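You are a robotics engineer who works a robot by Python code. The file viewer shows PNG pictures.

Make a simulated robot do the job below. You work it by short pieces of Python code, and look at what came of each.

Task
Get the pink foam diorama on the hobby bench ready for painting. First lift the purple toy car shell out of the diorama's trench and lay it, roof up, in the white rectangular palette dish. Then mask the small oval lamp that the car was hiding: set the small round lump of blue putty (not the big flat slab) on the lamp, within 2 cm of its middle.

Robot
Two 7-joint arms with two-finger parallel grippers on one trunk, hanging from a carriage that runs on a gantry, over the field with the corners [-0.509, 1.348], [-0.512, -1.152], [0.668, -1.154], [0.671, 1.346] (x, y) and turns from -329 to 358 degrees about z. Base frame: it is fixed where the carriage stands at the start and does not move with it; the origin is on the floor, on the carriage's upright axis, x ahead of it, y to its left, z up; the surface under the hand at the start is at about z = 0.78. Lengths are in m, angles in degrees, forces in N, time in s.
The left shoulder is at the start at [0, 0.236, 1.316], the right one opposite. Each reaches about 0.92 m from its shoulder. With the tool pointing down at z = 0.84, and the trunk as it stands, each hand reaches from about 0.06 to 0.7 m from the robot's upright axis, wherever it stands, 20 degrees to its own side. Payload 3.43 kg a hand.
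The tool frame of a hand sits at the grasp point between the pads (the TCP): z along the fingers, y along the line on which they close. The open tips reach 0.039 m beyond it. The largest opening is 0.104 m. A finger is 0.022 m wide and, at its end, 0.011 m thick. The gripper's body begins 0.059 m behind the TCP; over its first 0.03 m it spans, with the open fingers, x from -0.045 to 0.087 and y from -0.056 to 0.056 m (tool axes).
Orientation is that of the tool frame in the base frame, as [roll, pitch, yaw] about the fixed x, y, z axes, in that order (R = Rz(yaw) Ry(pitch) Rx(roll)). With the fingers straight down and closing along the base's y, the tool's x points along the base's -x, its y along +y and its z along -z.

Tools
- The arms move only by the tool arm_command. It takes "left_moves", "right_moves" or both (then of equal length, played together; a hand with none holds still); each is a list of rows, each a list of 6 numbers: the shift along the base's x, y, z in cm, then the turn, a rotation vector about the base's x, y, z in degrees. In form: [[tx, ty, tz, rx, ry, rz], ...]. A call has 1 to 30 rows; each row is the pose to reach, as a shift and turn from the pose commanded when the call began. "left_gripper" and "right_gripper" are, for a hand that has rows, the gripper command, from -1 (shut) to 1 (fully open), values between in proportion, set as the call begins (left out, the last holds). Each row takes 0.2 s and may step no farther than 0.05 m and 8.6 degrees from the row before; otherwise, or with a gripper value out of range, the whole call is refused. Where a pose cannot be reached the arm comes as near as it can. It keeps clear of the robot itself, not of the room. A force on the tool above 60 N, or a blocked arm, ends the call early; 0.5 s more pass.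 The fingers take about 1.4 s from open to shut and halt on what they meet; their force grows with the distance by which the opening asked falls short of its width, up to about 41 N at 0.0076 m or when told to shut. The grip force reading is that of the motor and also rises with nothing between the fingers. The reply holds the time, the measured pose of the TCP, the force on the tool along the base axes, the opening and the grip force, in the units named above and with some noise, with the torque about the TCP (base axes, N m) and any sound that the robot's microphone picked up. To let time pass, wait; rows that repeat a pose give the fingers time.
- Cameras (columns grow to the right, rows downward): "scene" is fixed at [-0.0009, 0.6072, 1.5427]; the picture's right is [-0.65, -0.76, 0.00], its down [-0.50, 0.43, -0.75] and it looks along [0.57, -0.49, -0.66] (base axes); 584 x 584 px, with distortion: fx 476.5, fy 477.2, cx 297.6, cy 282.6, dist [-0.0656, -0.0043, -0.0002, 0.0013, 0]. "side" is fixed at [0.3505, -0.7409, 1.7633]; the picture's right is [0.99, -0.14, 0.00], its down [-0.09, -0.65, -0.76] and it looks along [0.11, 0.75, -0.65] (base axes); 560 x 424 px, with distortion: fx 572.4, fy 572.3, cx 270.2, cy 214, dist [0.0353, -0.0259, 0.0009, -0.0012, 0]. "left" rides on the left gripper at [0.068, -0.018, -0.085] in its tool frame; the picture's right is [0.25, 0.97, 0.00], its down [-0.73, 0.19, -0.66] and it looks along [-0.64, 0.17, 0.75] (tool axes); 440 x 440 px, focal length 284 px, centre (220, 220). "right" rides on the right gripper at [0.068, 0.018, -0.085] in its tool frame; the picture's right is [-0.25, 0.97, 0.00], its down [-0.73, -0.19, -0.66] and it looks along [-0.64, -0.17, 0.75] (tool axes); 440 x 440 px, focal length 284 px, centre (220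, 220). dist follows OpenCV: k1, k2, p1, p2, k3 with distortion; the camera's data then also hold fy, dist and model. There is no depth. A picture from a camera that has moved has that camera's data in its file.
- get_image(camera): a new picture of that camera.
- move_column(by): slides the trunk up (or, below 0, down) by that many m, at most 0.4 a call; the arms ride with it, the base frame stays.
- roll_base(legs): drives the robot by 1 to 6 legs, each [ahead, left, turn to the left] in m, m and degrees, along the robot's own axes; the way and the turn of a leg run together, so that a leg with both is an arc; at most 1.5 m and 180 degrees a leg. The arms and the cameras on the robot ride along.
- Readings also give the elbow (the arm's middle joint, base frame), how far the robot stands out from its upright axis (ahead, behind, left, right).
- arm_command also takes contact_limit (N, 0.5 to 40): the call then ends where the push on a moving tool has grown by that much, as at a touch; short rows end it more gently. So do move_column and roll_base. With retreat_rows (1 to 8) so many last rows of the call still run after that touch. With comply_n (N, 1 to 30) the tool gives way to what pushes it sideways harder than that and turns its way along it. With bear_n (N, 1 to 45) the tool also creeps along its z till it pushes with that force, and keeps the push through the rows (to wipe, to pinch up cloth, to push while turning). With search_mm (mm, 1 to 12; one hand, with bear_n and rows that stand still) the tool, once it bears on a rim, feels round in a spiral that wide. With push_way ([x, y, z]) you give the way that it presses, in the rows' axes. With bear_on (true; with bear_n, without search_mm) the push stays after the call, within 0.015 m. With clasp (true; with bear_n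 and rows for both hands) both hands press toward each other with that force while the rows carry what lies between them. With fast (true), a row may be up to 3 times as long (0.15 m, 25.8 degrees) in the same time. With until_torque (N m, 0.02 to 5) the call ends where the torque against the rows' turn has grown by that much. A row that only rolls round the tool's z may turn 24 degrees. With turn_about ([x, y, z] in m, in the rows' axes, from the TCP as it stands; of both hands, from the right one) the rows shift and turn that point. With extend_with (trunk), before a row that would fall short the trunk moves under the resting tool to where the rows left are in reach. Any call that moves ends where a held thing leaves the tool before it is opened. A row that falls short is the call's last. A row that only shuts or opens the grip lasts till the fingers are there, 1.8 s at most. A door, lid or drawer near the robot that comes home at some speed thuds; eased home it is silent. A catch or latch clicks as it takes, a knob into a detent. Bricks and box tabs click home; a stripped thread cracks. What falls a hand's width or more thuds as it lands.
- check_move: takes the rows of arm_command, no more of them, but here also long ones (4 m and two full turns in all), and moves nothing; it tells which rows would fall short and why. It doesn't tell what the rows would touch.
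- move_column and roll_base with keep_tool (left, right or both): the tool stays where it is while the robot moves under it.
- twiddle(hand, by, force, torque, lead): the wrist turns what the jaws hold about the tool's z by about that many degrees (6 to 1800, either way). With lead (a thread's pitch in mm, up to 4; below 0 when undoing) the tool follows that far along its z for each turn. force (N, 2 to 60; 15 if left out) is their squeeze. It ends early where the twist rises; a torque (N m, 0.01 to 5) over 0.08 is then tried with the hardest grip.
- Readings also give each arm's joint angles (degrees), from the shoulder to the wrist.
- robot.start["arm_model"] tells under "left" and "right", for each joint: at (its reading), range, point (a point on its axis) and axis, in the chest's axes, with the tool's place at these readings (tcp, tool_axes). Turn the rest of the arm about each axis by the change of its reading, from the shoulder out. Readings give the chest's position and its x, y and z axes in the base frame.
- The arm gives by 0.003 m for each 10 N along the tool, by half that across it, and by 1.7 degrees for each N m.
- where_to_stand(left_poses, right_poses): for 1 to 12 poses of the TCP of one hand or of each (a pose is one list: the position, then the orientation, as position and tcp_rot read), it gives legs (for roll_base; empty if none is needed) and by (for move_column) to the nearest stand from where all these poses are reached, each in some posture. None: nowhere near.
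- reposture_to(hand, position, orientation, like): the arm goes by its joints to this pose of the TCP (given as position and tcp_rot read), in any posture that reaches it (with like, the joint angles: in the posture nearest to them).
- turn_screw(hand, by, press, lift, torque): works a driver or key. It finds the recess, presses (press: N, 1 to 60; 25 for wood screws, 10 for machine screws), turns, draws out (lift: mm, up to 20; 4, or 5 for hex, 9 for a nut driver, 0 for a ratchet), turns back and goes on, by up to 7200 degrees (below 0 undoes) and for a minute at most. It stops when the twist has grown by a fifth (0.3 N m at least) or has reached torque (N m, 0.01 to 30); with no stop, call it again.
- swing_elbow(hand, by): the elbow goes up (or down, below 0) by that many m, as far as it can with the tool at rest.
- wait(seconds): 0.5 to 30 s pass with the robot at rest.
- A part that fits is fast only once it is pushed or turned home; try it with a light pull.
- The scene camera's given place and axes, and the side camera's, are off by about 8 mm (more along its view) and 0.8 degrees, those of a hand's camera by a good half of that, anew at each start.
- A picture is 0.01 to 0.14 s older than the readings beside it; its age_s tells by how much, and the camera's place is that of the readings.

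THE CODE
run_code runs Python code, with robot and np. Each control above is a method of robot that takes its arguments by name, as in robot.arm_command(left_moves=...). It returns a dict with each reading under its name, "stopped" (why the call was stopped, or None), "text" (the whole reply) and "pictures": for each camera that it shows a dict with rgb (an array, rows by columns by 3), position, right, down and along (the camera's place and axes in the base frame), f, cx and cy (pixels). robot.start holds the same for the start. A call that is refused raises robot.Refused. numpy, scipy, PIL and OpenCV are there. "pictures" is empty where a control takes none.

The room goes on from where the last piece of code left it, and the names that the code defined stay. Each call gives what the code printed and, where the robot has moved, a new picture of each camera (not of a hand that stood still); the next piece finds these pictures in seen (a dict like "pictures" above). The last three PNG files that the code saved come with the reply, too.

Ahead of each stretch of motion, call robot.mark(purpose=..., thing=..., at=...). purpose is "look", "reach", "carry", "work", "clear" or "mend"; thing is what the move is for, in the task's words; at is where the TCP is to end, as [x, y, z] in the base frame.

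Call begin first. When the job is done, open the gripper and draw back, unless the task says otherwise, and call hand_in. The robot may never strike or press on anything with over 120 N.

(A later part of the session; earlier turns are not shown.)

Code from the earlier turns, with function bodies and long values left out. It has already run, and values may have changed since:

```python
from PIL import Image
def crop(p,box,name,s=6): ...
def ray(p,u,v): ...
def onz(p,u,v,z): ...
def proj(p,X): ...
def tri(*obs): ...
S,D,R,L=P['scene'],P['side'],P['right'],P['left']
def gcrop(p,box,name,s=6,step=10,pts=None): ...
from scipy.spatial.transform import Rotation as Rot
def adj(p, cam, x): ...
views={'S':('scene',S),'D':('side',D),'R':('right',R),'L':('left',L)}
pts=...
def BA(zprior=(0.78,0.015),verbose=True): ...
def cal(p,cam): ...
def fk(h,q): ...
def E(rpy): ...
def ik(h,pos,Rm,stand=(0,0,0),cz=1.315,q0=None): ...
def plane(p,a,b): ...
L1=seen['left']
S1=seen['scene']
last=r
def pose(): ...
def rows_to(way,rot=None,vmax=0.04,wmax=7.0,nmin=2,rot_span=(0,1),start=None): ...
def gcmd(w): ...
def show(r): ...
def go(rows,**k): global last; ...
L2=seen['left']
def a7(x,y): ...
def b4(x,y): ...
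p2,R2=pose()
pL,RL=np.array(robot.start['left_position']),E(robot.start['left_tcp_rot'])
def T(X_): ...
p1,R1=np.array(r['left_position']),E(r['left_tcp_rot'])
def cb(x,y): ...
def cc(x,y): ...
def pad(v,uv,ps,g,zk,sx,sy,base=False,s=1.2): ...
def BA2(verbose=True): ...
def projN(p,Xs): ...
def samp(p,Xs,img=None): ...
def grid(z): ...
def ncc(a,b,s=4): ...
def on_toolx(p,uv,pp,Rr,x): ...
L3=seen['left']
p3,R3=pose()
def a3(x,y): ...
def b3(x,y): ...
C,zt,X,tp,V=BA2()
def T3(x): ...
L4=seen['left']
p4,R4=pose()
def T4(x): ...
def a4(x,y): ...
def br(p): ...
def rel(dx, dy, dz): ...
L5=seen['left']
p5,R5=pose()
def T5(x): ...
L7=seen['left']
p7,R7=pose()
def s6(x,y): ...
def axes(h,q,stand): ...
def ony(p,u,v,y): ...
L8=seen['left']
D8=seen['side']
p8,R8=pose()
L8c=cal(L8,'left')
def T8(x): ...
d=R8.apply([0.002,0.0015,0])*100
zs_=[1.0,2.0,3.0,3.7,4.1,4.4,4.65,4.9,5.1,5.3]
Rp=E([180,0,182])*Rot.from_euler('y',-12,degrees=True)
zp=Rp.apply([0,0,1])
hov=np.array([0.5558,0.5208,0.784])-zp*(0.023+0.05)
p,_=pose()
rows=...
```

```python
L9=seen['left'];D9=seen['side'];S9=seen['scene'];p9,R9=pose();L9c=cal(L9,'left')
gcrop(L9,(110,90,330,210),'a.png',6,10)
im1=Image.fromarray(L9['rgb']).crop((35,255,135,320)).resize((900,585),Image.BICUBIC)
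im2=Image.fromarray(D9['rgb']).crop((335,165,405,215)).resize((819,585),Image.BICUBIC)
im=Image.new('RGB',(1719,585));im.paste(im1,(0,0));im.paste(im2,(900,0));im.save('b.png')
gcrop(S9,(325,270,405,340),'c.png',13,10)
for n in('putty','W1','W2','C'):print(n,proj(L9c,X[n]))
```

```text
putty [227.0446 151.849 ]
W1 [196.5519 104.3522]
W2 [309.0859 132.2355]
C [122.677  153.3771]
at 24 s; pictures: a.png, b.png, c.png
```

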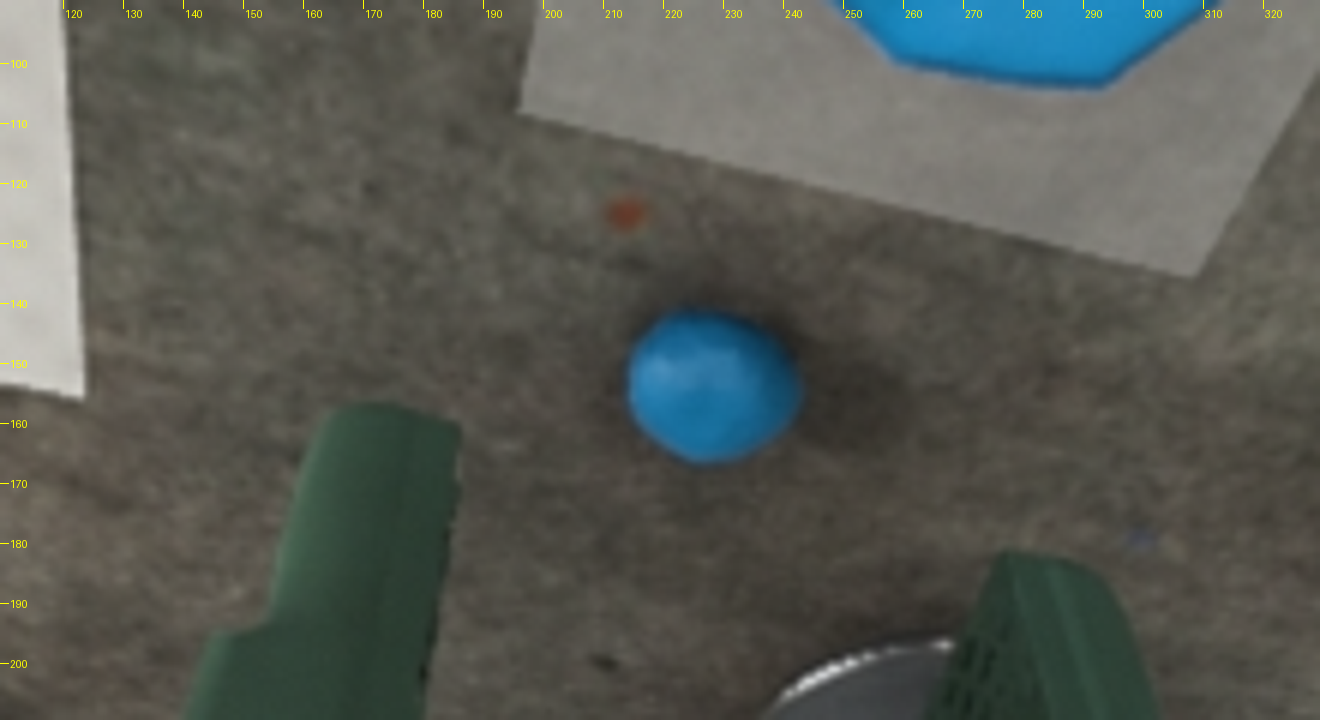

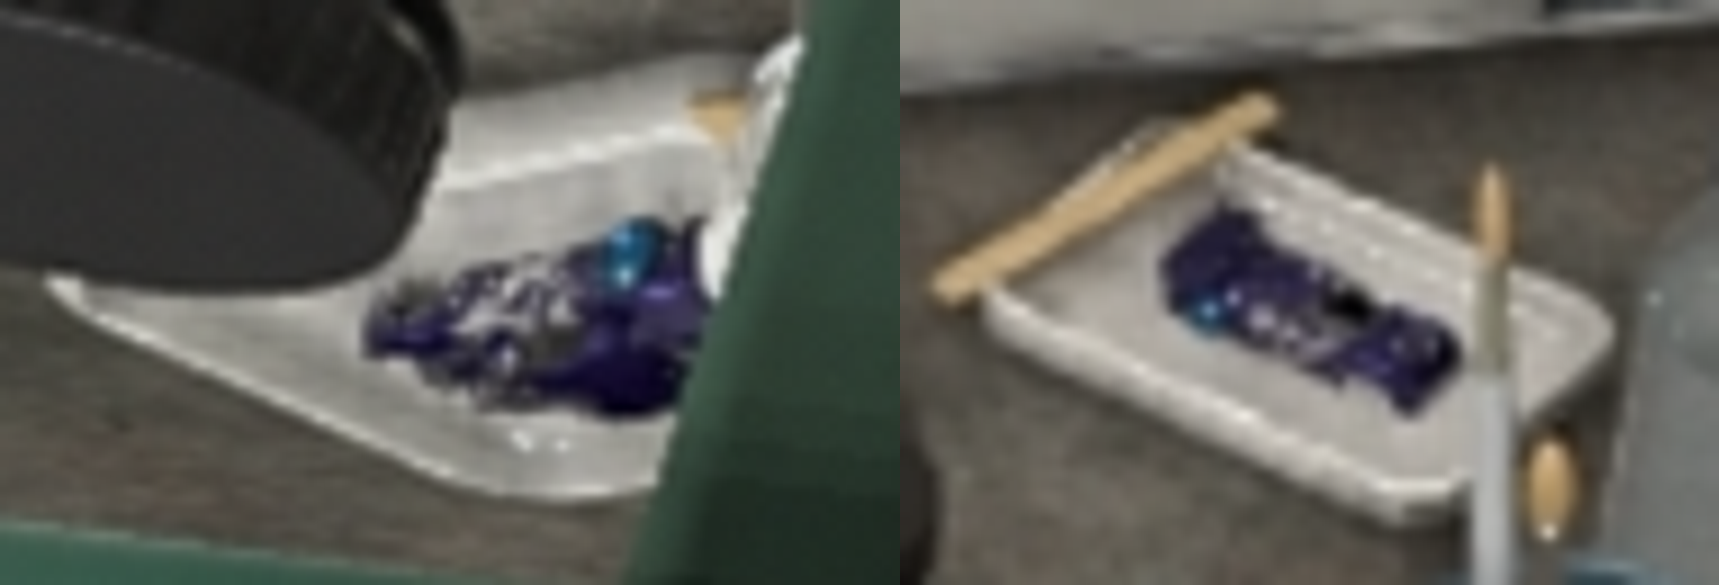

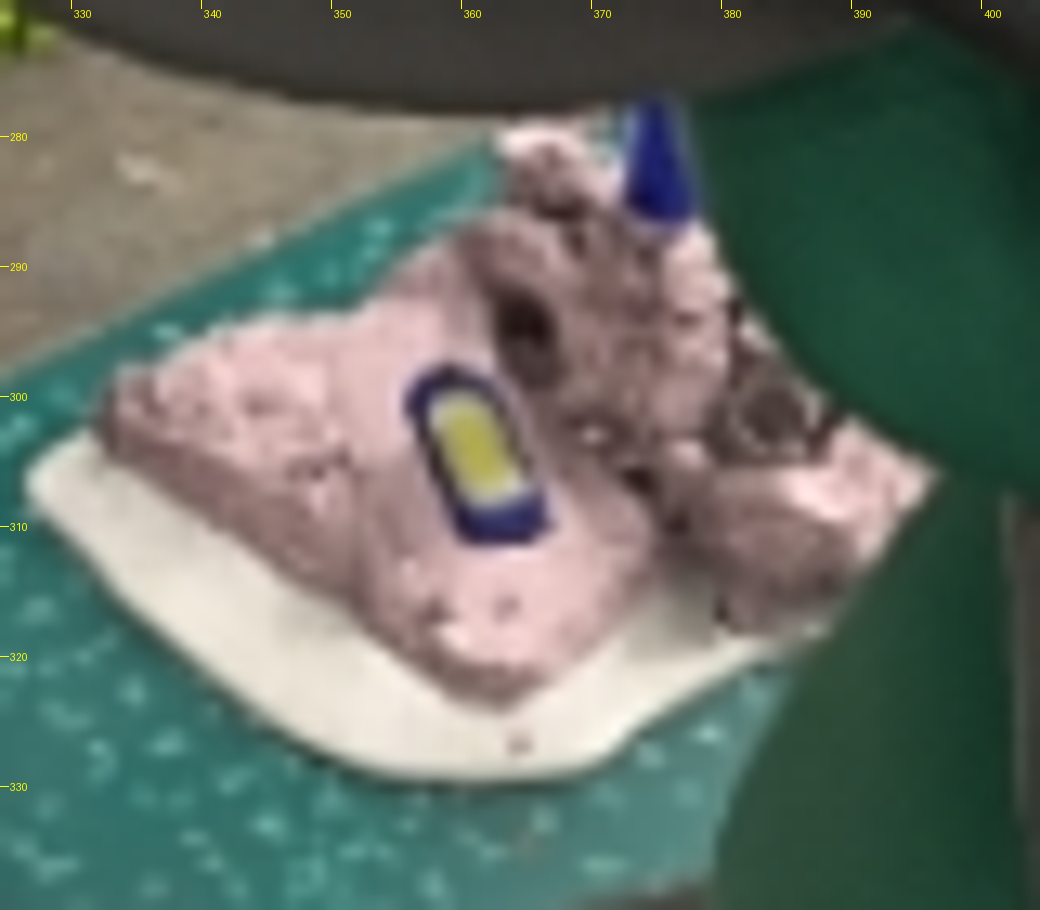

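```python
views['L9']=('left',L9);views['L7']=('left',L7);views['S9']=('scene',S9);views['D8']=('side',D8)
def a9(x,y):return(110+x/6,90+y/6)
pts.pop('mark1',None);pts.pop('wsR',None)
pts['putty'][1]['L9']=a9(713,385);pts['W1'][1]['L9']=a9(516,112);pts['W2'][1]['L9']=a9(1197,278);pts['C'][1]['L9']=a9(85,400)
pts['red']=(0,dict(L9=a9(627,214),L=(90+742/5,170+88/5)))
pts['toy'][1]['L7']=(226.5,286.5)
pts['lampRL']=(None,dict(L7=(160+500/7,110+232/7),D8=(255+380/13,305+412/13),S9=(325+465/13,270+548/13)))
pts['lampRR']=(None,dict(L7=(160+345/7,110+202/7),D8=(255+345/13,305+492/13),S9=(325+555/13,270+522/13)))
pts['yrear']=(None,dict(L7=(160+395/7,110+327/7),D8=(255+412/13,305+460/13),S9=(325+497/13,270+488/13)))
C,zt,X,tp,V=BA2()
def T9(x):return R9.inv().apply(np.array(x)-p9)
for n in('putty','red','lampRL','lampRR','yrear','noz'):print(n,X[n],T9(X[n]))
dd=(X['putty']-V['L9']['position'])@V['L9']['along'];print('lump size',(803-626)/6/284*dd,(463-308)/6/284*dd)
print('view elev',ray(V['L9'],*a9(713,385))[1])
for z in(X['yrear'][2],X['yrear'][2]+0.002):
    print('lamp mid',onz(V['S9'],325+476/13,270+448/13,z),'ends',onz(V['S9'],325+455/13,270+403/13,z),onz(V['S9'],325+497/13,270+490/13,z),'base front',onz(V['S9'],325+437/13,270+368/13,z-0.002))
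print('nominal vs fitted L9',V['L9']['position']-cal(L9,'left')['position'])
gcrop(D9,(265,172,290,195),'a.png',30,5)
gcrop(S1,(118,415,143,440),'b.png',30,5)
```

```text
zt 0.7812902239705829 0.0013988912049377152 {'w': 0.0104, 'Lp': 0.068, 'zo': 0.0393, 'z44': 0.0271, 'th': 0.01, 'a': 0.0119, 'b': 0.0553, 'c1': -0.1012, 'c2': -0.0766, 'z40': 0.024}
scene [ 0.4096  0.0413 -0.3791] [ 0.0022 -0.009   0.0027]
side [ 0.2571 -0.0067  0.0219] [ 0.0029 -0.002   0.0042]
right [-0.1696 -0.5207  0.0573] [-0.0015  0.0048 -0.0097]
left [0.1186 0.5873 0.1144] [-0.0058 -0.0047 -0.0099]
{'spFL:L1': [-0.4, 1.0], 'tool0L': [4.4, 0.8], 'tool1L': [4.4, -0.1], 'tool2L': [1.8, -0.5], 'tool3L': [1.5, 0.3], 'tool4L': [3.6, -0.5], 'tool5L': [2.1, -1.1], 'tool8L2': [0.3, 1.2], 'tool9L2': [-3.7, 0.0], 'tool10L2': [-2.7, 0.8], 'tool11L2': [-4.7, -1.0], 'tool12L2': [-4.1, -0.4], 'tool14D1': [-1.1, 0.5], 'tool15D1': [-1.1, -1.2], 'tool32L3': [-1.0, 0.4]}
putty [0.5564 0.5218 0.786 ] [-0.005   0.0034  0.0695]
red [0.5427 0.5085 0.7812] [ 0.0099 -0.0094  0.0711]
lampRL [ 0.4888 -0.0102  0.7952] [ 0.0764 -0.5259  0.0417]
lampRR [ 0.4814 -0.0239  0.7966] [ 0.0838 -0.5395  0.0387]
yrear [ 0.4936 -0.0221  0.7996] [ 0.0712 -0.538   0.0383]
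noz [0.6128 0.5709 0.9231] [-0.0905  0.0508 -0.0523]
lump size 0.018332266739447534 0.016053679913075523
view elev [ 0.6128  0.1777 -0.77  ]
lamp mid [ 0.5023 -0.0254  0.7996] ends [ 0.5127 -0.031   0.7996] [ 0.4926 -0.0205  0.7996] base front [ 0.5225 -0.0368  0.7976]
lamp mid [ 0.501  -0.0238  0.8016] ends [ 0.5114 -0.0293  0.8016] [ 0.4913 -0.0189  0.8016] base front [ 0.5211 -0.0351  0.7996]
nominal vs fitted L9 [-0.0005 -0.0004 -0.0004]
at 24 s; pictures: a.png, b.png
```

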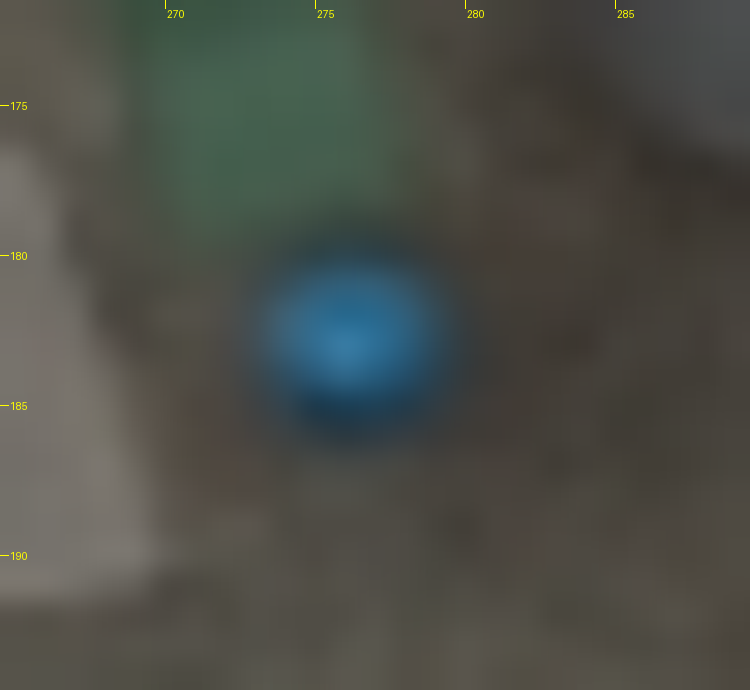

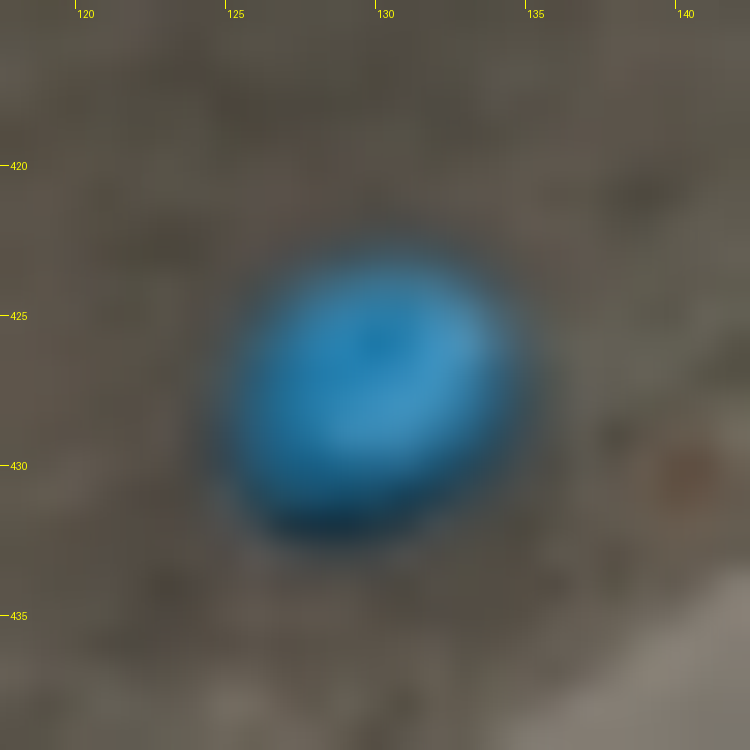

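```python
tgt=X['putty']-R9.apply([0.003,0.0005,0.0197]);print(tgt,tgt-p9)
D_=(tgt-p9)*100;lat=D_-zp*100*((tgt-p9)@zp);ax=D_-lat
fr=[0.15,0.35,0.55,0.72,0.84,0.9,0.94,0.97,1.0]
rows=[list(lat*min(1,f/0.55)+ax*f)+[0,0,0] for f in fr]
robot.mark(purpose="reach",thing="small round lump of blue putty",at=[float(v) for v in tgt])
go(rows,left_gripper=gcmd(0.029),contact_limit=2.5);
```

```text
[0.5552 0.5212 0.8059] [ 0.0181  0.0036 -0.047 ]
{'t': 26.9, 'stopped': None, 'left_position': [0.5577, 0.5213, 0.8086], 'left_tcp_rot': [179.9, 12.1, -178.1], 'left_force': [-0.9, 0.2, 0.8], 'left_moment': [0.02, -0.01, -0.02], 'left_finger_gap': 0.0291, 'left_finger_force': 0.0, 'left_joint angles': [95.5, -35.8, 40.7, 88.9, 155.9, 101.5, 110.2], 'chest position': [0.0622, 0.1694, 1.3191]}
["left joints allow a turn about the tool's z of: [280.0, -60.0]"]
at 27 s; pictures: scene, left, side
```

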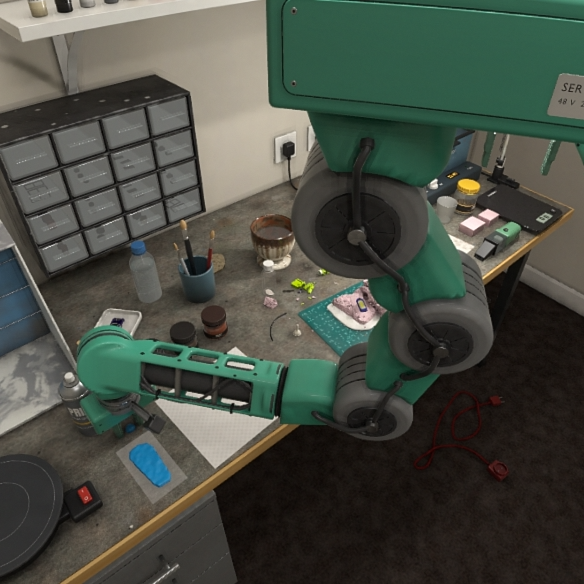

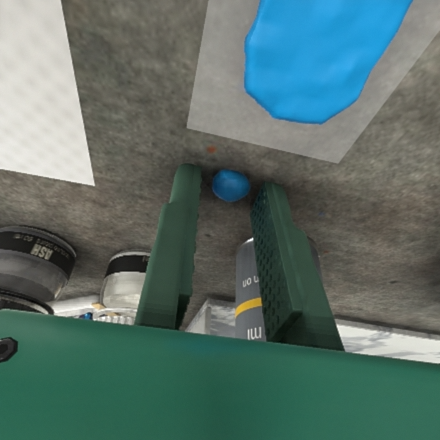

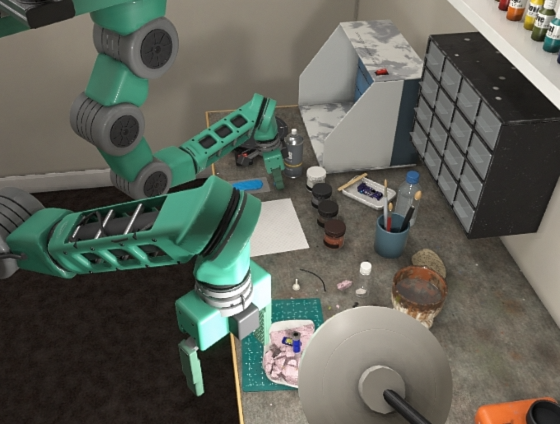

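```python
La=seen['left'];pa,Ra=pose();Lac=cal(La,'left')
gcrop(br(La),(160,115,310,245),'a.png',8,10,pts=[proj(Lac,X[n])-0.5 for n in('putty','red','W1')])
def Ta(x):return Ra.inv().apply(np.array(x)-pa)
print(Ta(X['putty']),Ta(onz(Lac,231.5,186,0.786)))
for uv in[(201.3,167.5),(265.5,182)]:
    t=on_toolx(Lac,uv,pa,Ra,0.0104);print(t,pa+Ra.apply(t))
```

```text
[0.006  0.0005 0.0219] [0.0085 0.0003 0.0213]
[ 0.0104 -0.0147  0.0283] [0.554  0.5065 0.7787]
[0.0104 0.0174 0.0284] [0.5529 0.5386 0.7786]
at 27 s; pictures: a.png
```

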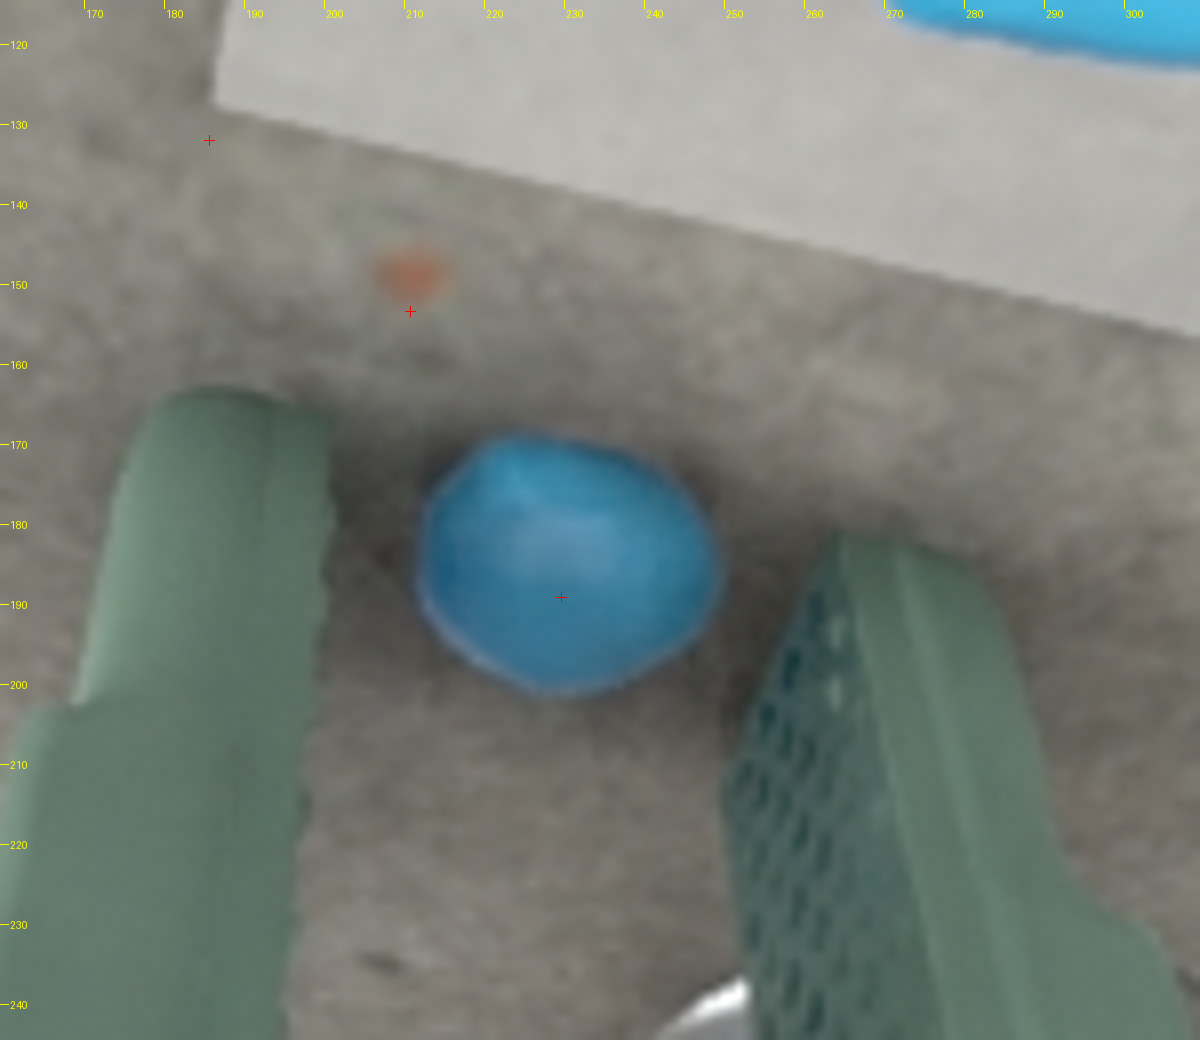

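```python
robot.mark(purpose="reach",thing="small round lump of blue putty",at=[0.5537,0.5213,0.8088])
go([[-0.4,-0.03,0.03,0,0,0]]);
go([[0,0,0,0,0,0]],left_gripper=gcmd(0.0135));
```

```text
{'t': 27.4, 'stopped': None, 'left_position': [0.5514, 0.5233, 0.8096], 'left_tcp_rot': [179.9, 12.1, -178.1], 'left_force': [-0.2, -0.4, 0.2], 'left_moment': [-0.01, 0.0, 0.0], 'left_finger_gap': 0.0291, 'left_finger_force': 0.0, 'left_joint angles': [96.1, -36.5, 40.8, 89.6, 156.0, 101.7, 109.5], 'chest position': [0.0622, 0.1694, 1.3191]}
["left joints allow a turn about the tool's z of: [280.0, -60.0]"]
{'t': 28.2, 'stopped': None, 'left_position': [0.5514, 0.5234, 0.8097], 'left_tcp_rot': [179.9, 12.2, -178.1], 'left_force': [-0.5, -0.8, 0.3], 'left_moment': [0.0, 0.0, 0.0], 'left_finger_gap': 0.013, 'left_finger_force': 0.4, 'left_joint angles': [96.1, -36.5, 40.8, 89.6, 156.0, 101.7, 109.5], 'chest position': [0.0622, 0.1695, 1.3191]}
["left joints allow a turn about the tool's z of: [280.0, -60.0]"]
at 28 s; pictures: scene, left, side
```

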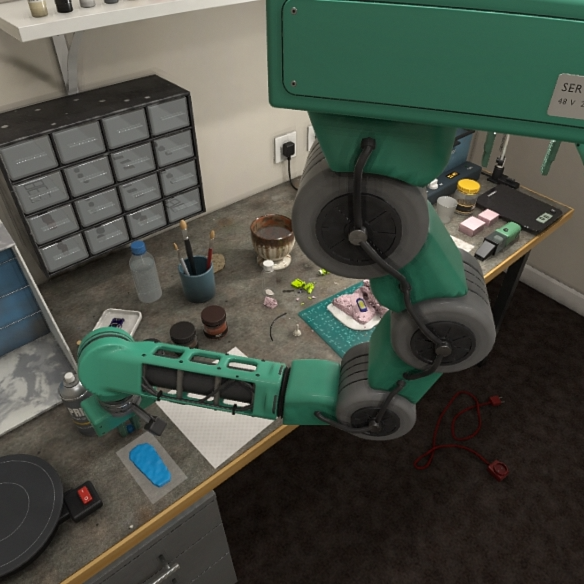

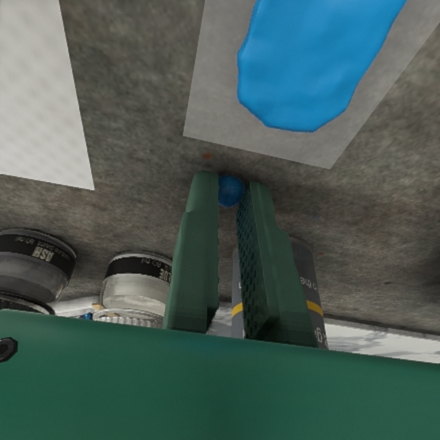

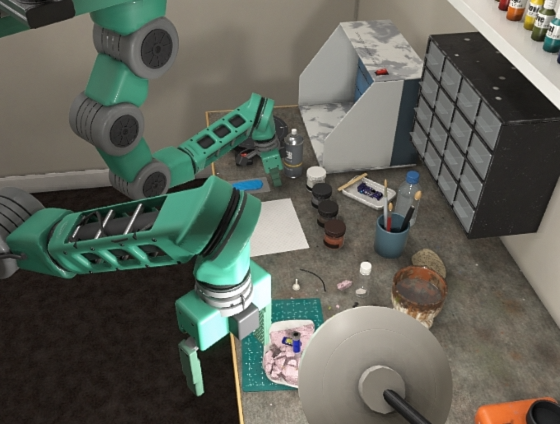

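```python
Lb=seen['left'];pb,Rb=pose();Lbc=cal(Lb,'left')
gcrop(br(Lb),(175,125,295,245),'a.png',9,10,pts=[proj(Lbc,X[n])-0.5 for n in('putty','red','W1')])
gcrop(br(seen['side']),(255,150,305,200),'b.png',18,5)
gcrop(br(seen['scene']),(100,395,160,455),'c.png',16,5)
```

```text
at 28 s; pictures: a.png, b.png, c.png
```

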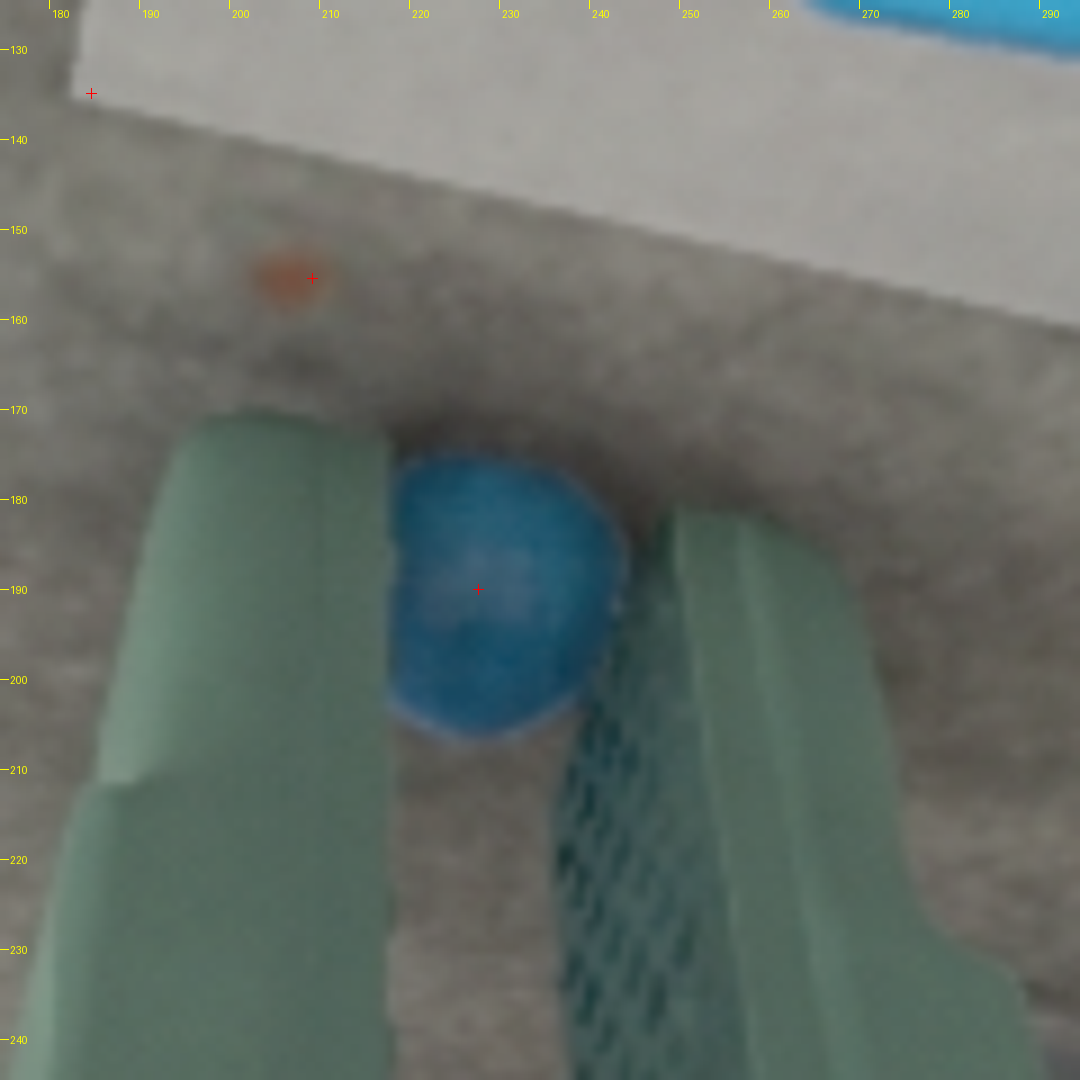

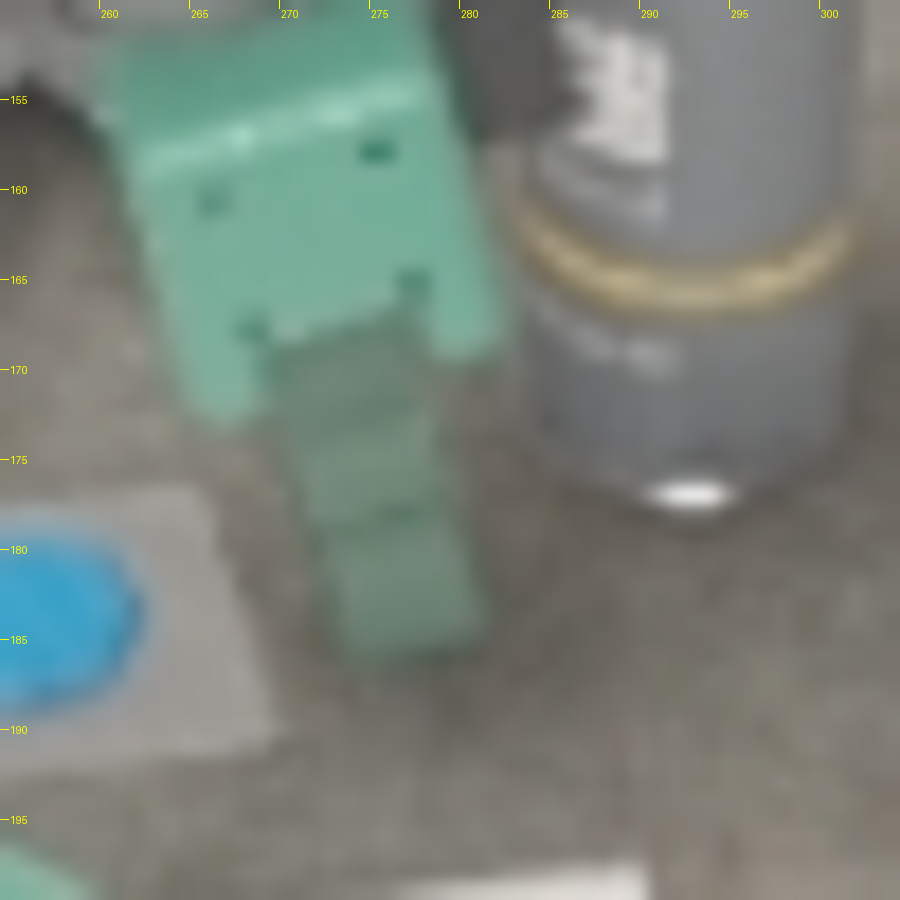

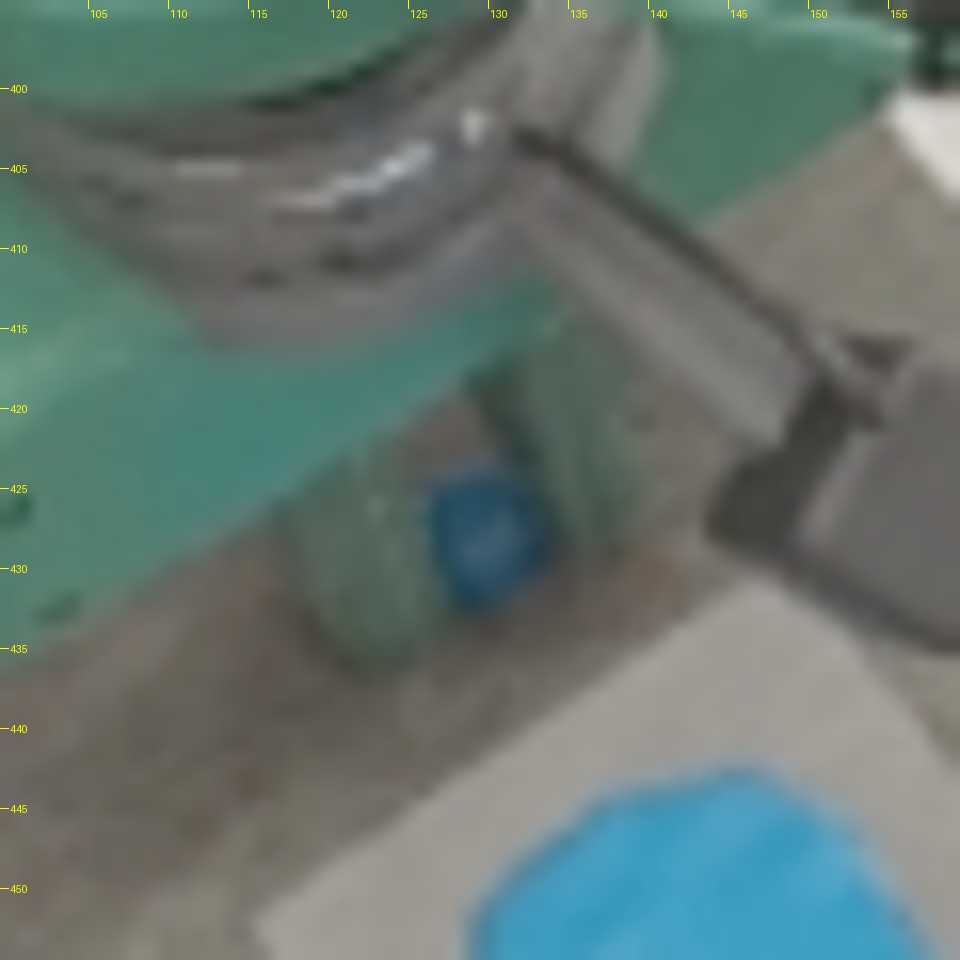

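```python
def frame(p):
    A=np.array([p['right'],p['down'],p['along']],float).T;U,_,Vt=np.linalg.svd(A);return np.array(p['position']),Rot.from_matrix(U@Vt)
o0,A0=frame(L);mount_p=RL.inv().apply(o0-pL);mount_R=RL.inv()*A0;print(mount_p)
def tcp_of(p):
    o,A=frame(p);Rr=A*mount_R.inv();return o-Rr.apply(mount_p),Rr
for nm,p,pp in[('L1',L1,p1),('L2',L2,p2),('L3',L3,p3),('L4',L4,p4),('L5',L5,p5),('L7',L7,p7),('L8',L8,p8),('L9',L9,p9),('La',La,pa),('Lb',Lb,pb)]:
    print(nm,tcp_of(p)[0],tcp_of(p)[0]-pp,p.get('age_s'))
g=robot.get_image(camera='left');print(g.keys());print(g['text'][:400])
Lb2=g['pictures']['left'];print(tcp_of(Lb2)[0])
for nm,p,gap,uvs in[('L',L,.1039,[(125.5,134.7),(327,183)]),('L2',L2,.0443,[(184.8,161.3),(278.8,182)]),('L3',L3,.0407,[(190,161.7),(275,182.1)]),('La',La,.0291,[(201.3,166.5),(264.3,181.3)]),('Lb',Lb,.013,[(217.8,173),(249.3,181.1)])]:
    pp,Rr=tcp_of(p);print(nm,gap,[on_toolx(cal(p,'left'),uv,pp,Rr,0.0104) for uv in uvs])
```

```text
[ 0.0683 -0.0187 -0.0835]
L1 [0.6381 0.1067 1.0676] [ 0.0015 -0.0019  0.0025] 0.032
L2 [ 0.5035 -0.0202  0.9273] [0.0005 0.0025 0.0013] 0.027
L3 [ 0.4908 -0.0095  0.8506] [0.0019 0.0012 0.0016] 0.03
L4 [ 0.4893 -0.0117  0.8339] [-0.0002 -0.0001  0.0003] 0.045
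L5 [ 0.4822 -0.0098  0.8293] [0.0006 0.002  0.0021] 0.043
L7 [ 0.4822 -0.012   0.8882] [0.0015 0.0022 0.0021] 0.048
L8 [0.7834 0.4557 0.8629] [-0.0003  0.0012  0.0019] 0.025
L9 [0.5381 0.5202 0.8562] [0.001  0.0026 0.0033] 0.024
La [0.5555 0.5232 0.8085] [-0.0022  0.0019 -0.0001] 0.038
Lb [0.5523 0.5233 0.8107] [ 0.0009 -0.0001  0.001 ] 0.035
dict_keys(['stopped', 'text', 'taken', 'pictures'])
taken
[0.5523 0.5233 0.8107]
L 0.1039 [array([ 0.0104, -0.0539,  0.039 ]), array([0.0104, 0.0505, 0.0381])]
L2 0.0443 [array([ 0.0104, -0.0248,  0.0272]), array([0.0104, 0.0212, 0.0279])]
L3 0.0407 [array([ 0.0104, -0.0224,  0.0279]), array([0.0104, 0.0191, 0.027 ])]
La 0.0291 [array([ 0.0104, -0.0171,  0.0259]), array([0.0104, 0.0134, 0.0255])]
Lb 0.013 [array([ 0.0104, -0.0093,  0.0235]), array([0.0104, 0.0057, 0.0227])]
at 28 s; pictures: none, as the robot has not moved
```

```python
robot.mark(purpose="mend",thing="small round lump of blue putty",at=[0.552,0.5228,0.8053])
go([[0,0,0,0,0,0],[0,-0.03,-0.16,0,0,0],[0,-0.05,-0.31,0,0,0]],left_gripper=gcmd(0.020),contact_limit=2.5);
go([[0,0,-0.04,0,0,0],[0,0,-0.1,0,0,0],[0,0,-0.1,0,0,0],[0,0,-0.1,0,0,0]],left_gripper=gcmd(0.0115));
```

```text
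{'t': 30.1, 'stopped': "stopped in row 3 (left hand): the force on the tool changed by as much as was asked; the commanded pose now lies on the row's line, as far along as the tool got", 'left_position': [0.5515, 0.5224, 0.8056], 'left_tcp_rot': [179.9, 12.1, -178.1], 'left_force': [0.6, 0.0, 0.1], 'left_moment': [-0.01, 0.04, 0.0], 'left_finger_gap': 0.0205, 'left_finger_force': 0.0, 'left_joint angles': [96.2, -36.3, 40.6, 89.3, 156.2, 101.2, 109.6], 'chest position': [0.0622, 0.1695, 1.3191]}
["left joints allow a turn about the tool's z of: [280.0, -60.0]", "stopped in row 3 (left hand): the force on the tool changed by as much as was asked; the commanded pose now lies on the row's line, as far along as the tool got"]
{'t': 31.6, 'stopped': None, 'left_position': [0.5524, 0.5226, 0.8064], 'left_tcp_rot': [179.9, 12.1, -178.1], 'left_force': [-0.3, -0.2, -0.3], 'left_moment': [-0.01, -0.06, -0.01], 'left_finger_gap': 0.0116, 'left_finger_force': 1.4, 'left_joint angles': [96.0, -36.3, 40.5, 89.3, 156.2, 101.2, 109.8], 'chest position': [0.0622, 0.1695, 1.3191]}
["left joints allow a turn about the tool's z of: [280.0, -60.0]"]
at 32 s; pictures: scene, side
```

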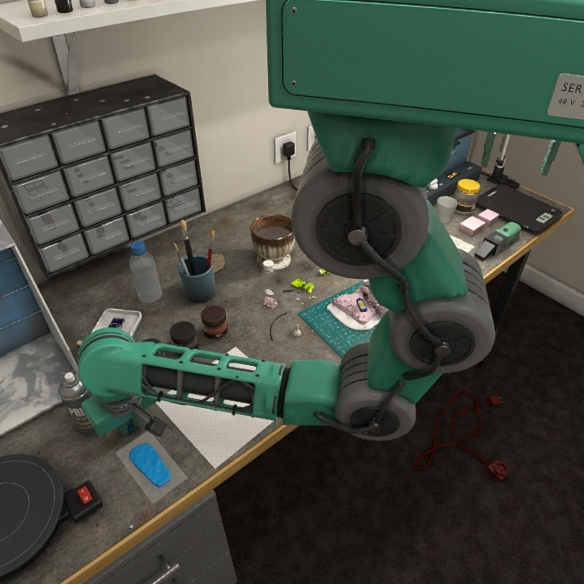

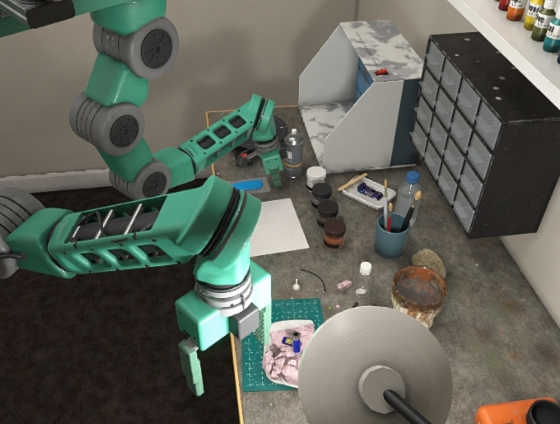

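```python
Lc2=robot.get_image(camera='left')['pictures']['left'];Lcc=cal(Lc2,'left');print(tcp_of(Lc2)[0])
gcrop(br(Lc2),(175,125,295,245),'a.png',9,10,pts=[proj(Lcc,X[n])-0.5 for n in('putty','red','W1')])
gcrop(br(seen['side']),(255,150,305,200),'b.png',18,5)
gcrop(br(seen['scene']),(100,395,160,455),'c.png',16,5)
```

```text
[0.5534 0.5233 0.8079]
at 32 s; pictures: a.png, b.png, c.png
```

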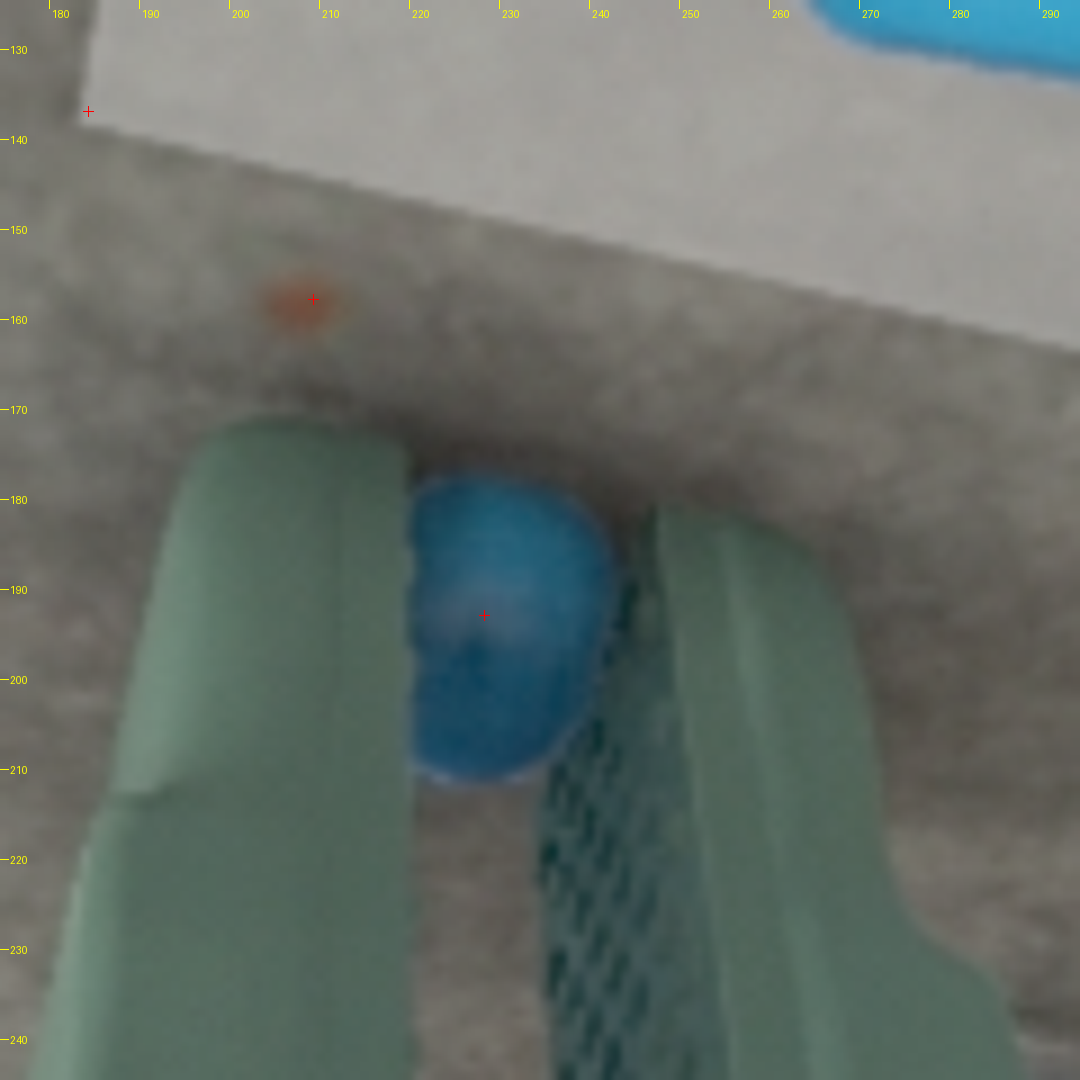

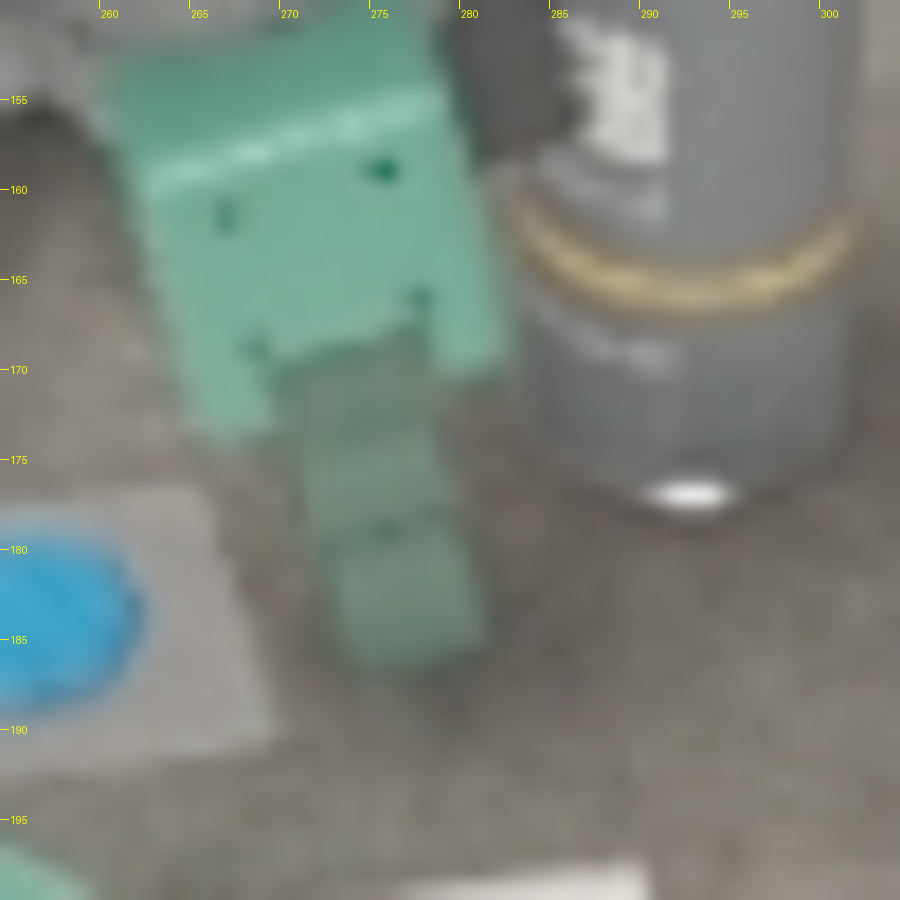

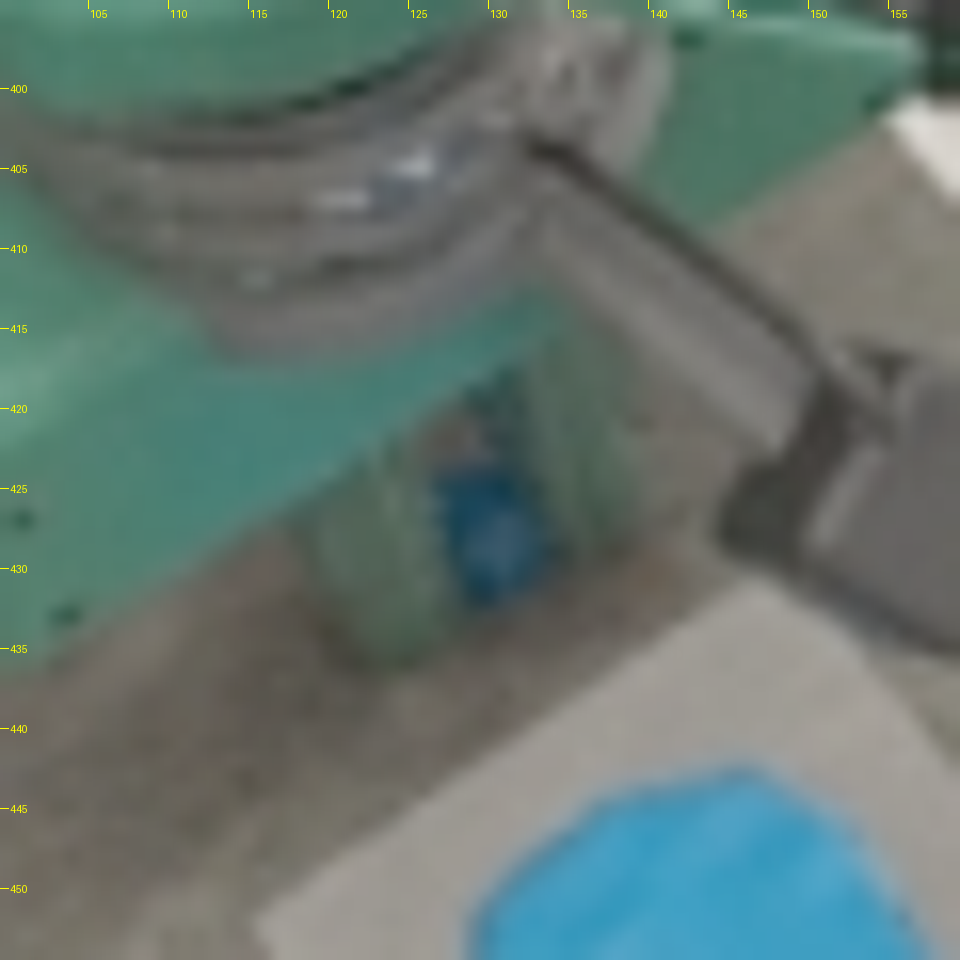

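```python
robot.mark(purpose="carry",thing="small round lump of blue putty",at=[0.541,0.522,0.86])
go([list(-zp*s)+[0,0,0] for s in(0.3,1.0,2.2,3.8,5.5)]);
```

```text
{'t': 33.1, 'stopped': None, 'left_position': [0.5401, 0.5212, 0.8594], 'left_tcp_rot': [179.9, 12.1, -178.1], 'left_force': [-0.9, 0.4, 0.8], 'left_moment': [0.0, -0.01, -0.02], 'left_finger_gap': 0.0112, 'left_finger_force': 0.2, 'left_joint angles': [97.3, -40.8, 45.4, 95.8, 151.7, 110.8, 104.9], 'chest position': [0.0622, 0.1694, 1.3191]}
["left joints allow a turn about the tool's z of: [280.0, -70.0]"]
at 33 s; pictures: scene, left, side
```

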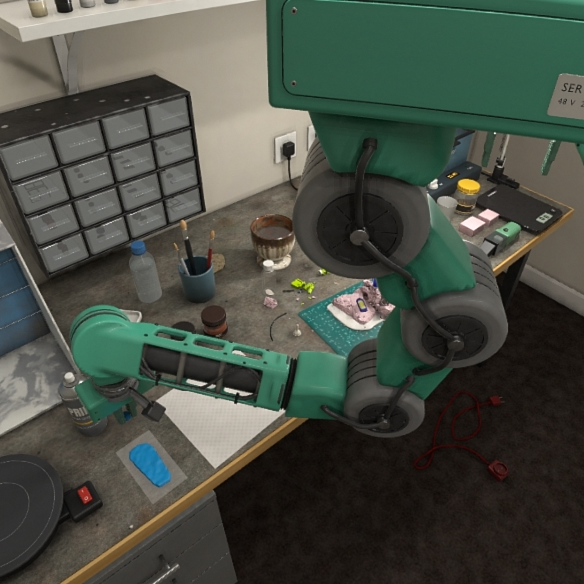

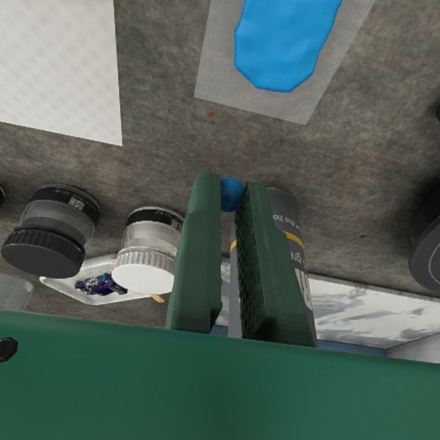

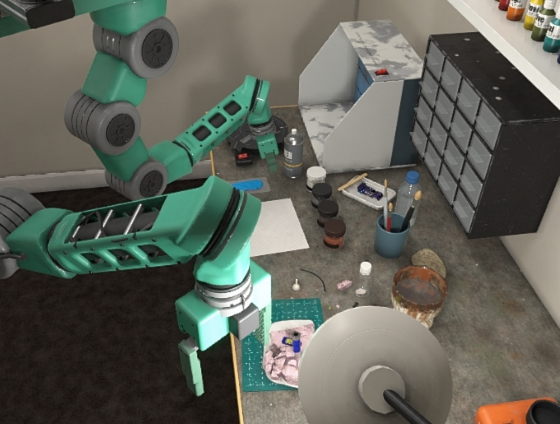

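```python
Ld=seen['left']
ims=[Image.fromarray(br(p)['rgb']).crop((205,160,265,230)).resize((540,630),Image.BICUBIC) for p in(Lb,Lc2,Ld)]
im=Image.new('RGB',(1620,630));[im.paste(i,(540*k,0)) for k,i in enumerate(ims)];im.save('a.png')
def blue(p,box):
    a=p['rgb'][box[1]:box[3],box[0]:box[2]].astype(float)
    m=(a[...,2]>a[...,1]*1.15)&(a[...,2]>a[...,0]*1.7)&(a[...,2]>25)
    ys,xs=np.nonzero(m);return m.sum(),xs.min()+box[0],xs.max()+box[0],ys.min()+box[1],ys.max()+box[1],round(xs.mean()+box[0],2),round(ys.mean()+box[1],2)
for p in(La,Lb,Lc2,Ld):print(blue(p,(205,160,265,230)))
gcrop(br(seen['side']),(250,135,300,185),'b.png',18,5)
gcrop(br(seen['scene']),(95,385,155,445),'c.png',16,5)
```

```text
(np.int64(960), np.int64(212), np.int64(249), np.int64(169), np.int64(200), np.float64(230.03), np.float64(184.75))
(np.int64(698), np.int64(218), np.int64(244), np.int64(175), np.int64(206), np.float64(229.95), np.float64(190.49))
(np.int64(679), np.int64(220), np.int64(243), np.int64(177), np.int64(211), np.float64(230.84), np.float64(194.15))
(np.int64(656), np.int64(221), np.int64(243), np.int64(178), np.int64(211), np.float64(230.8), np.float64(193.85))
at 33 s; pictures: a.png, b.png, c.png
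```

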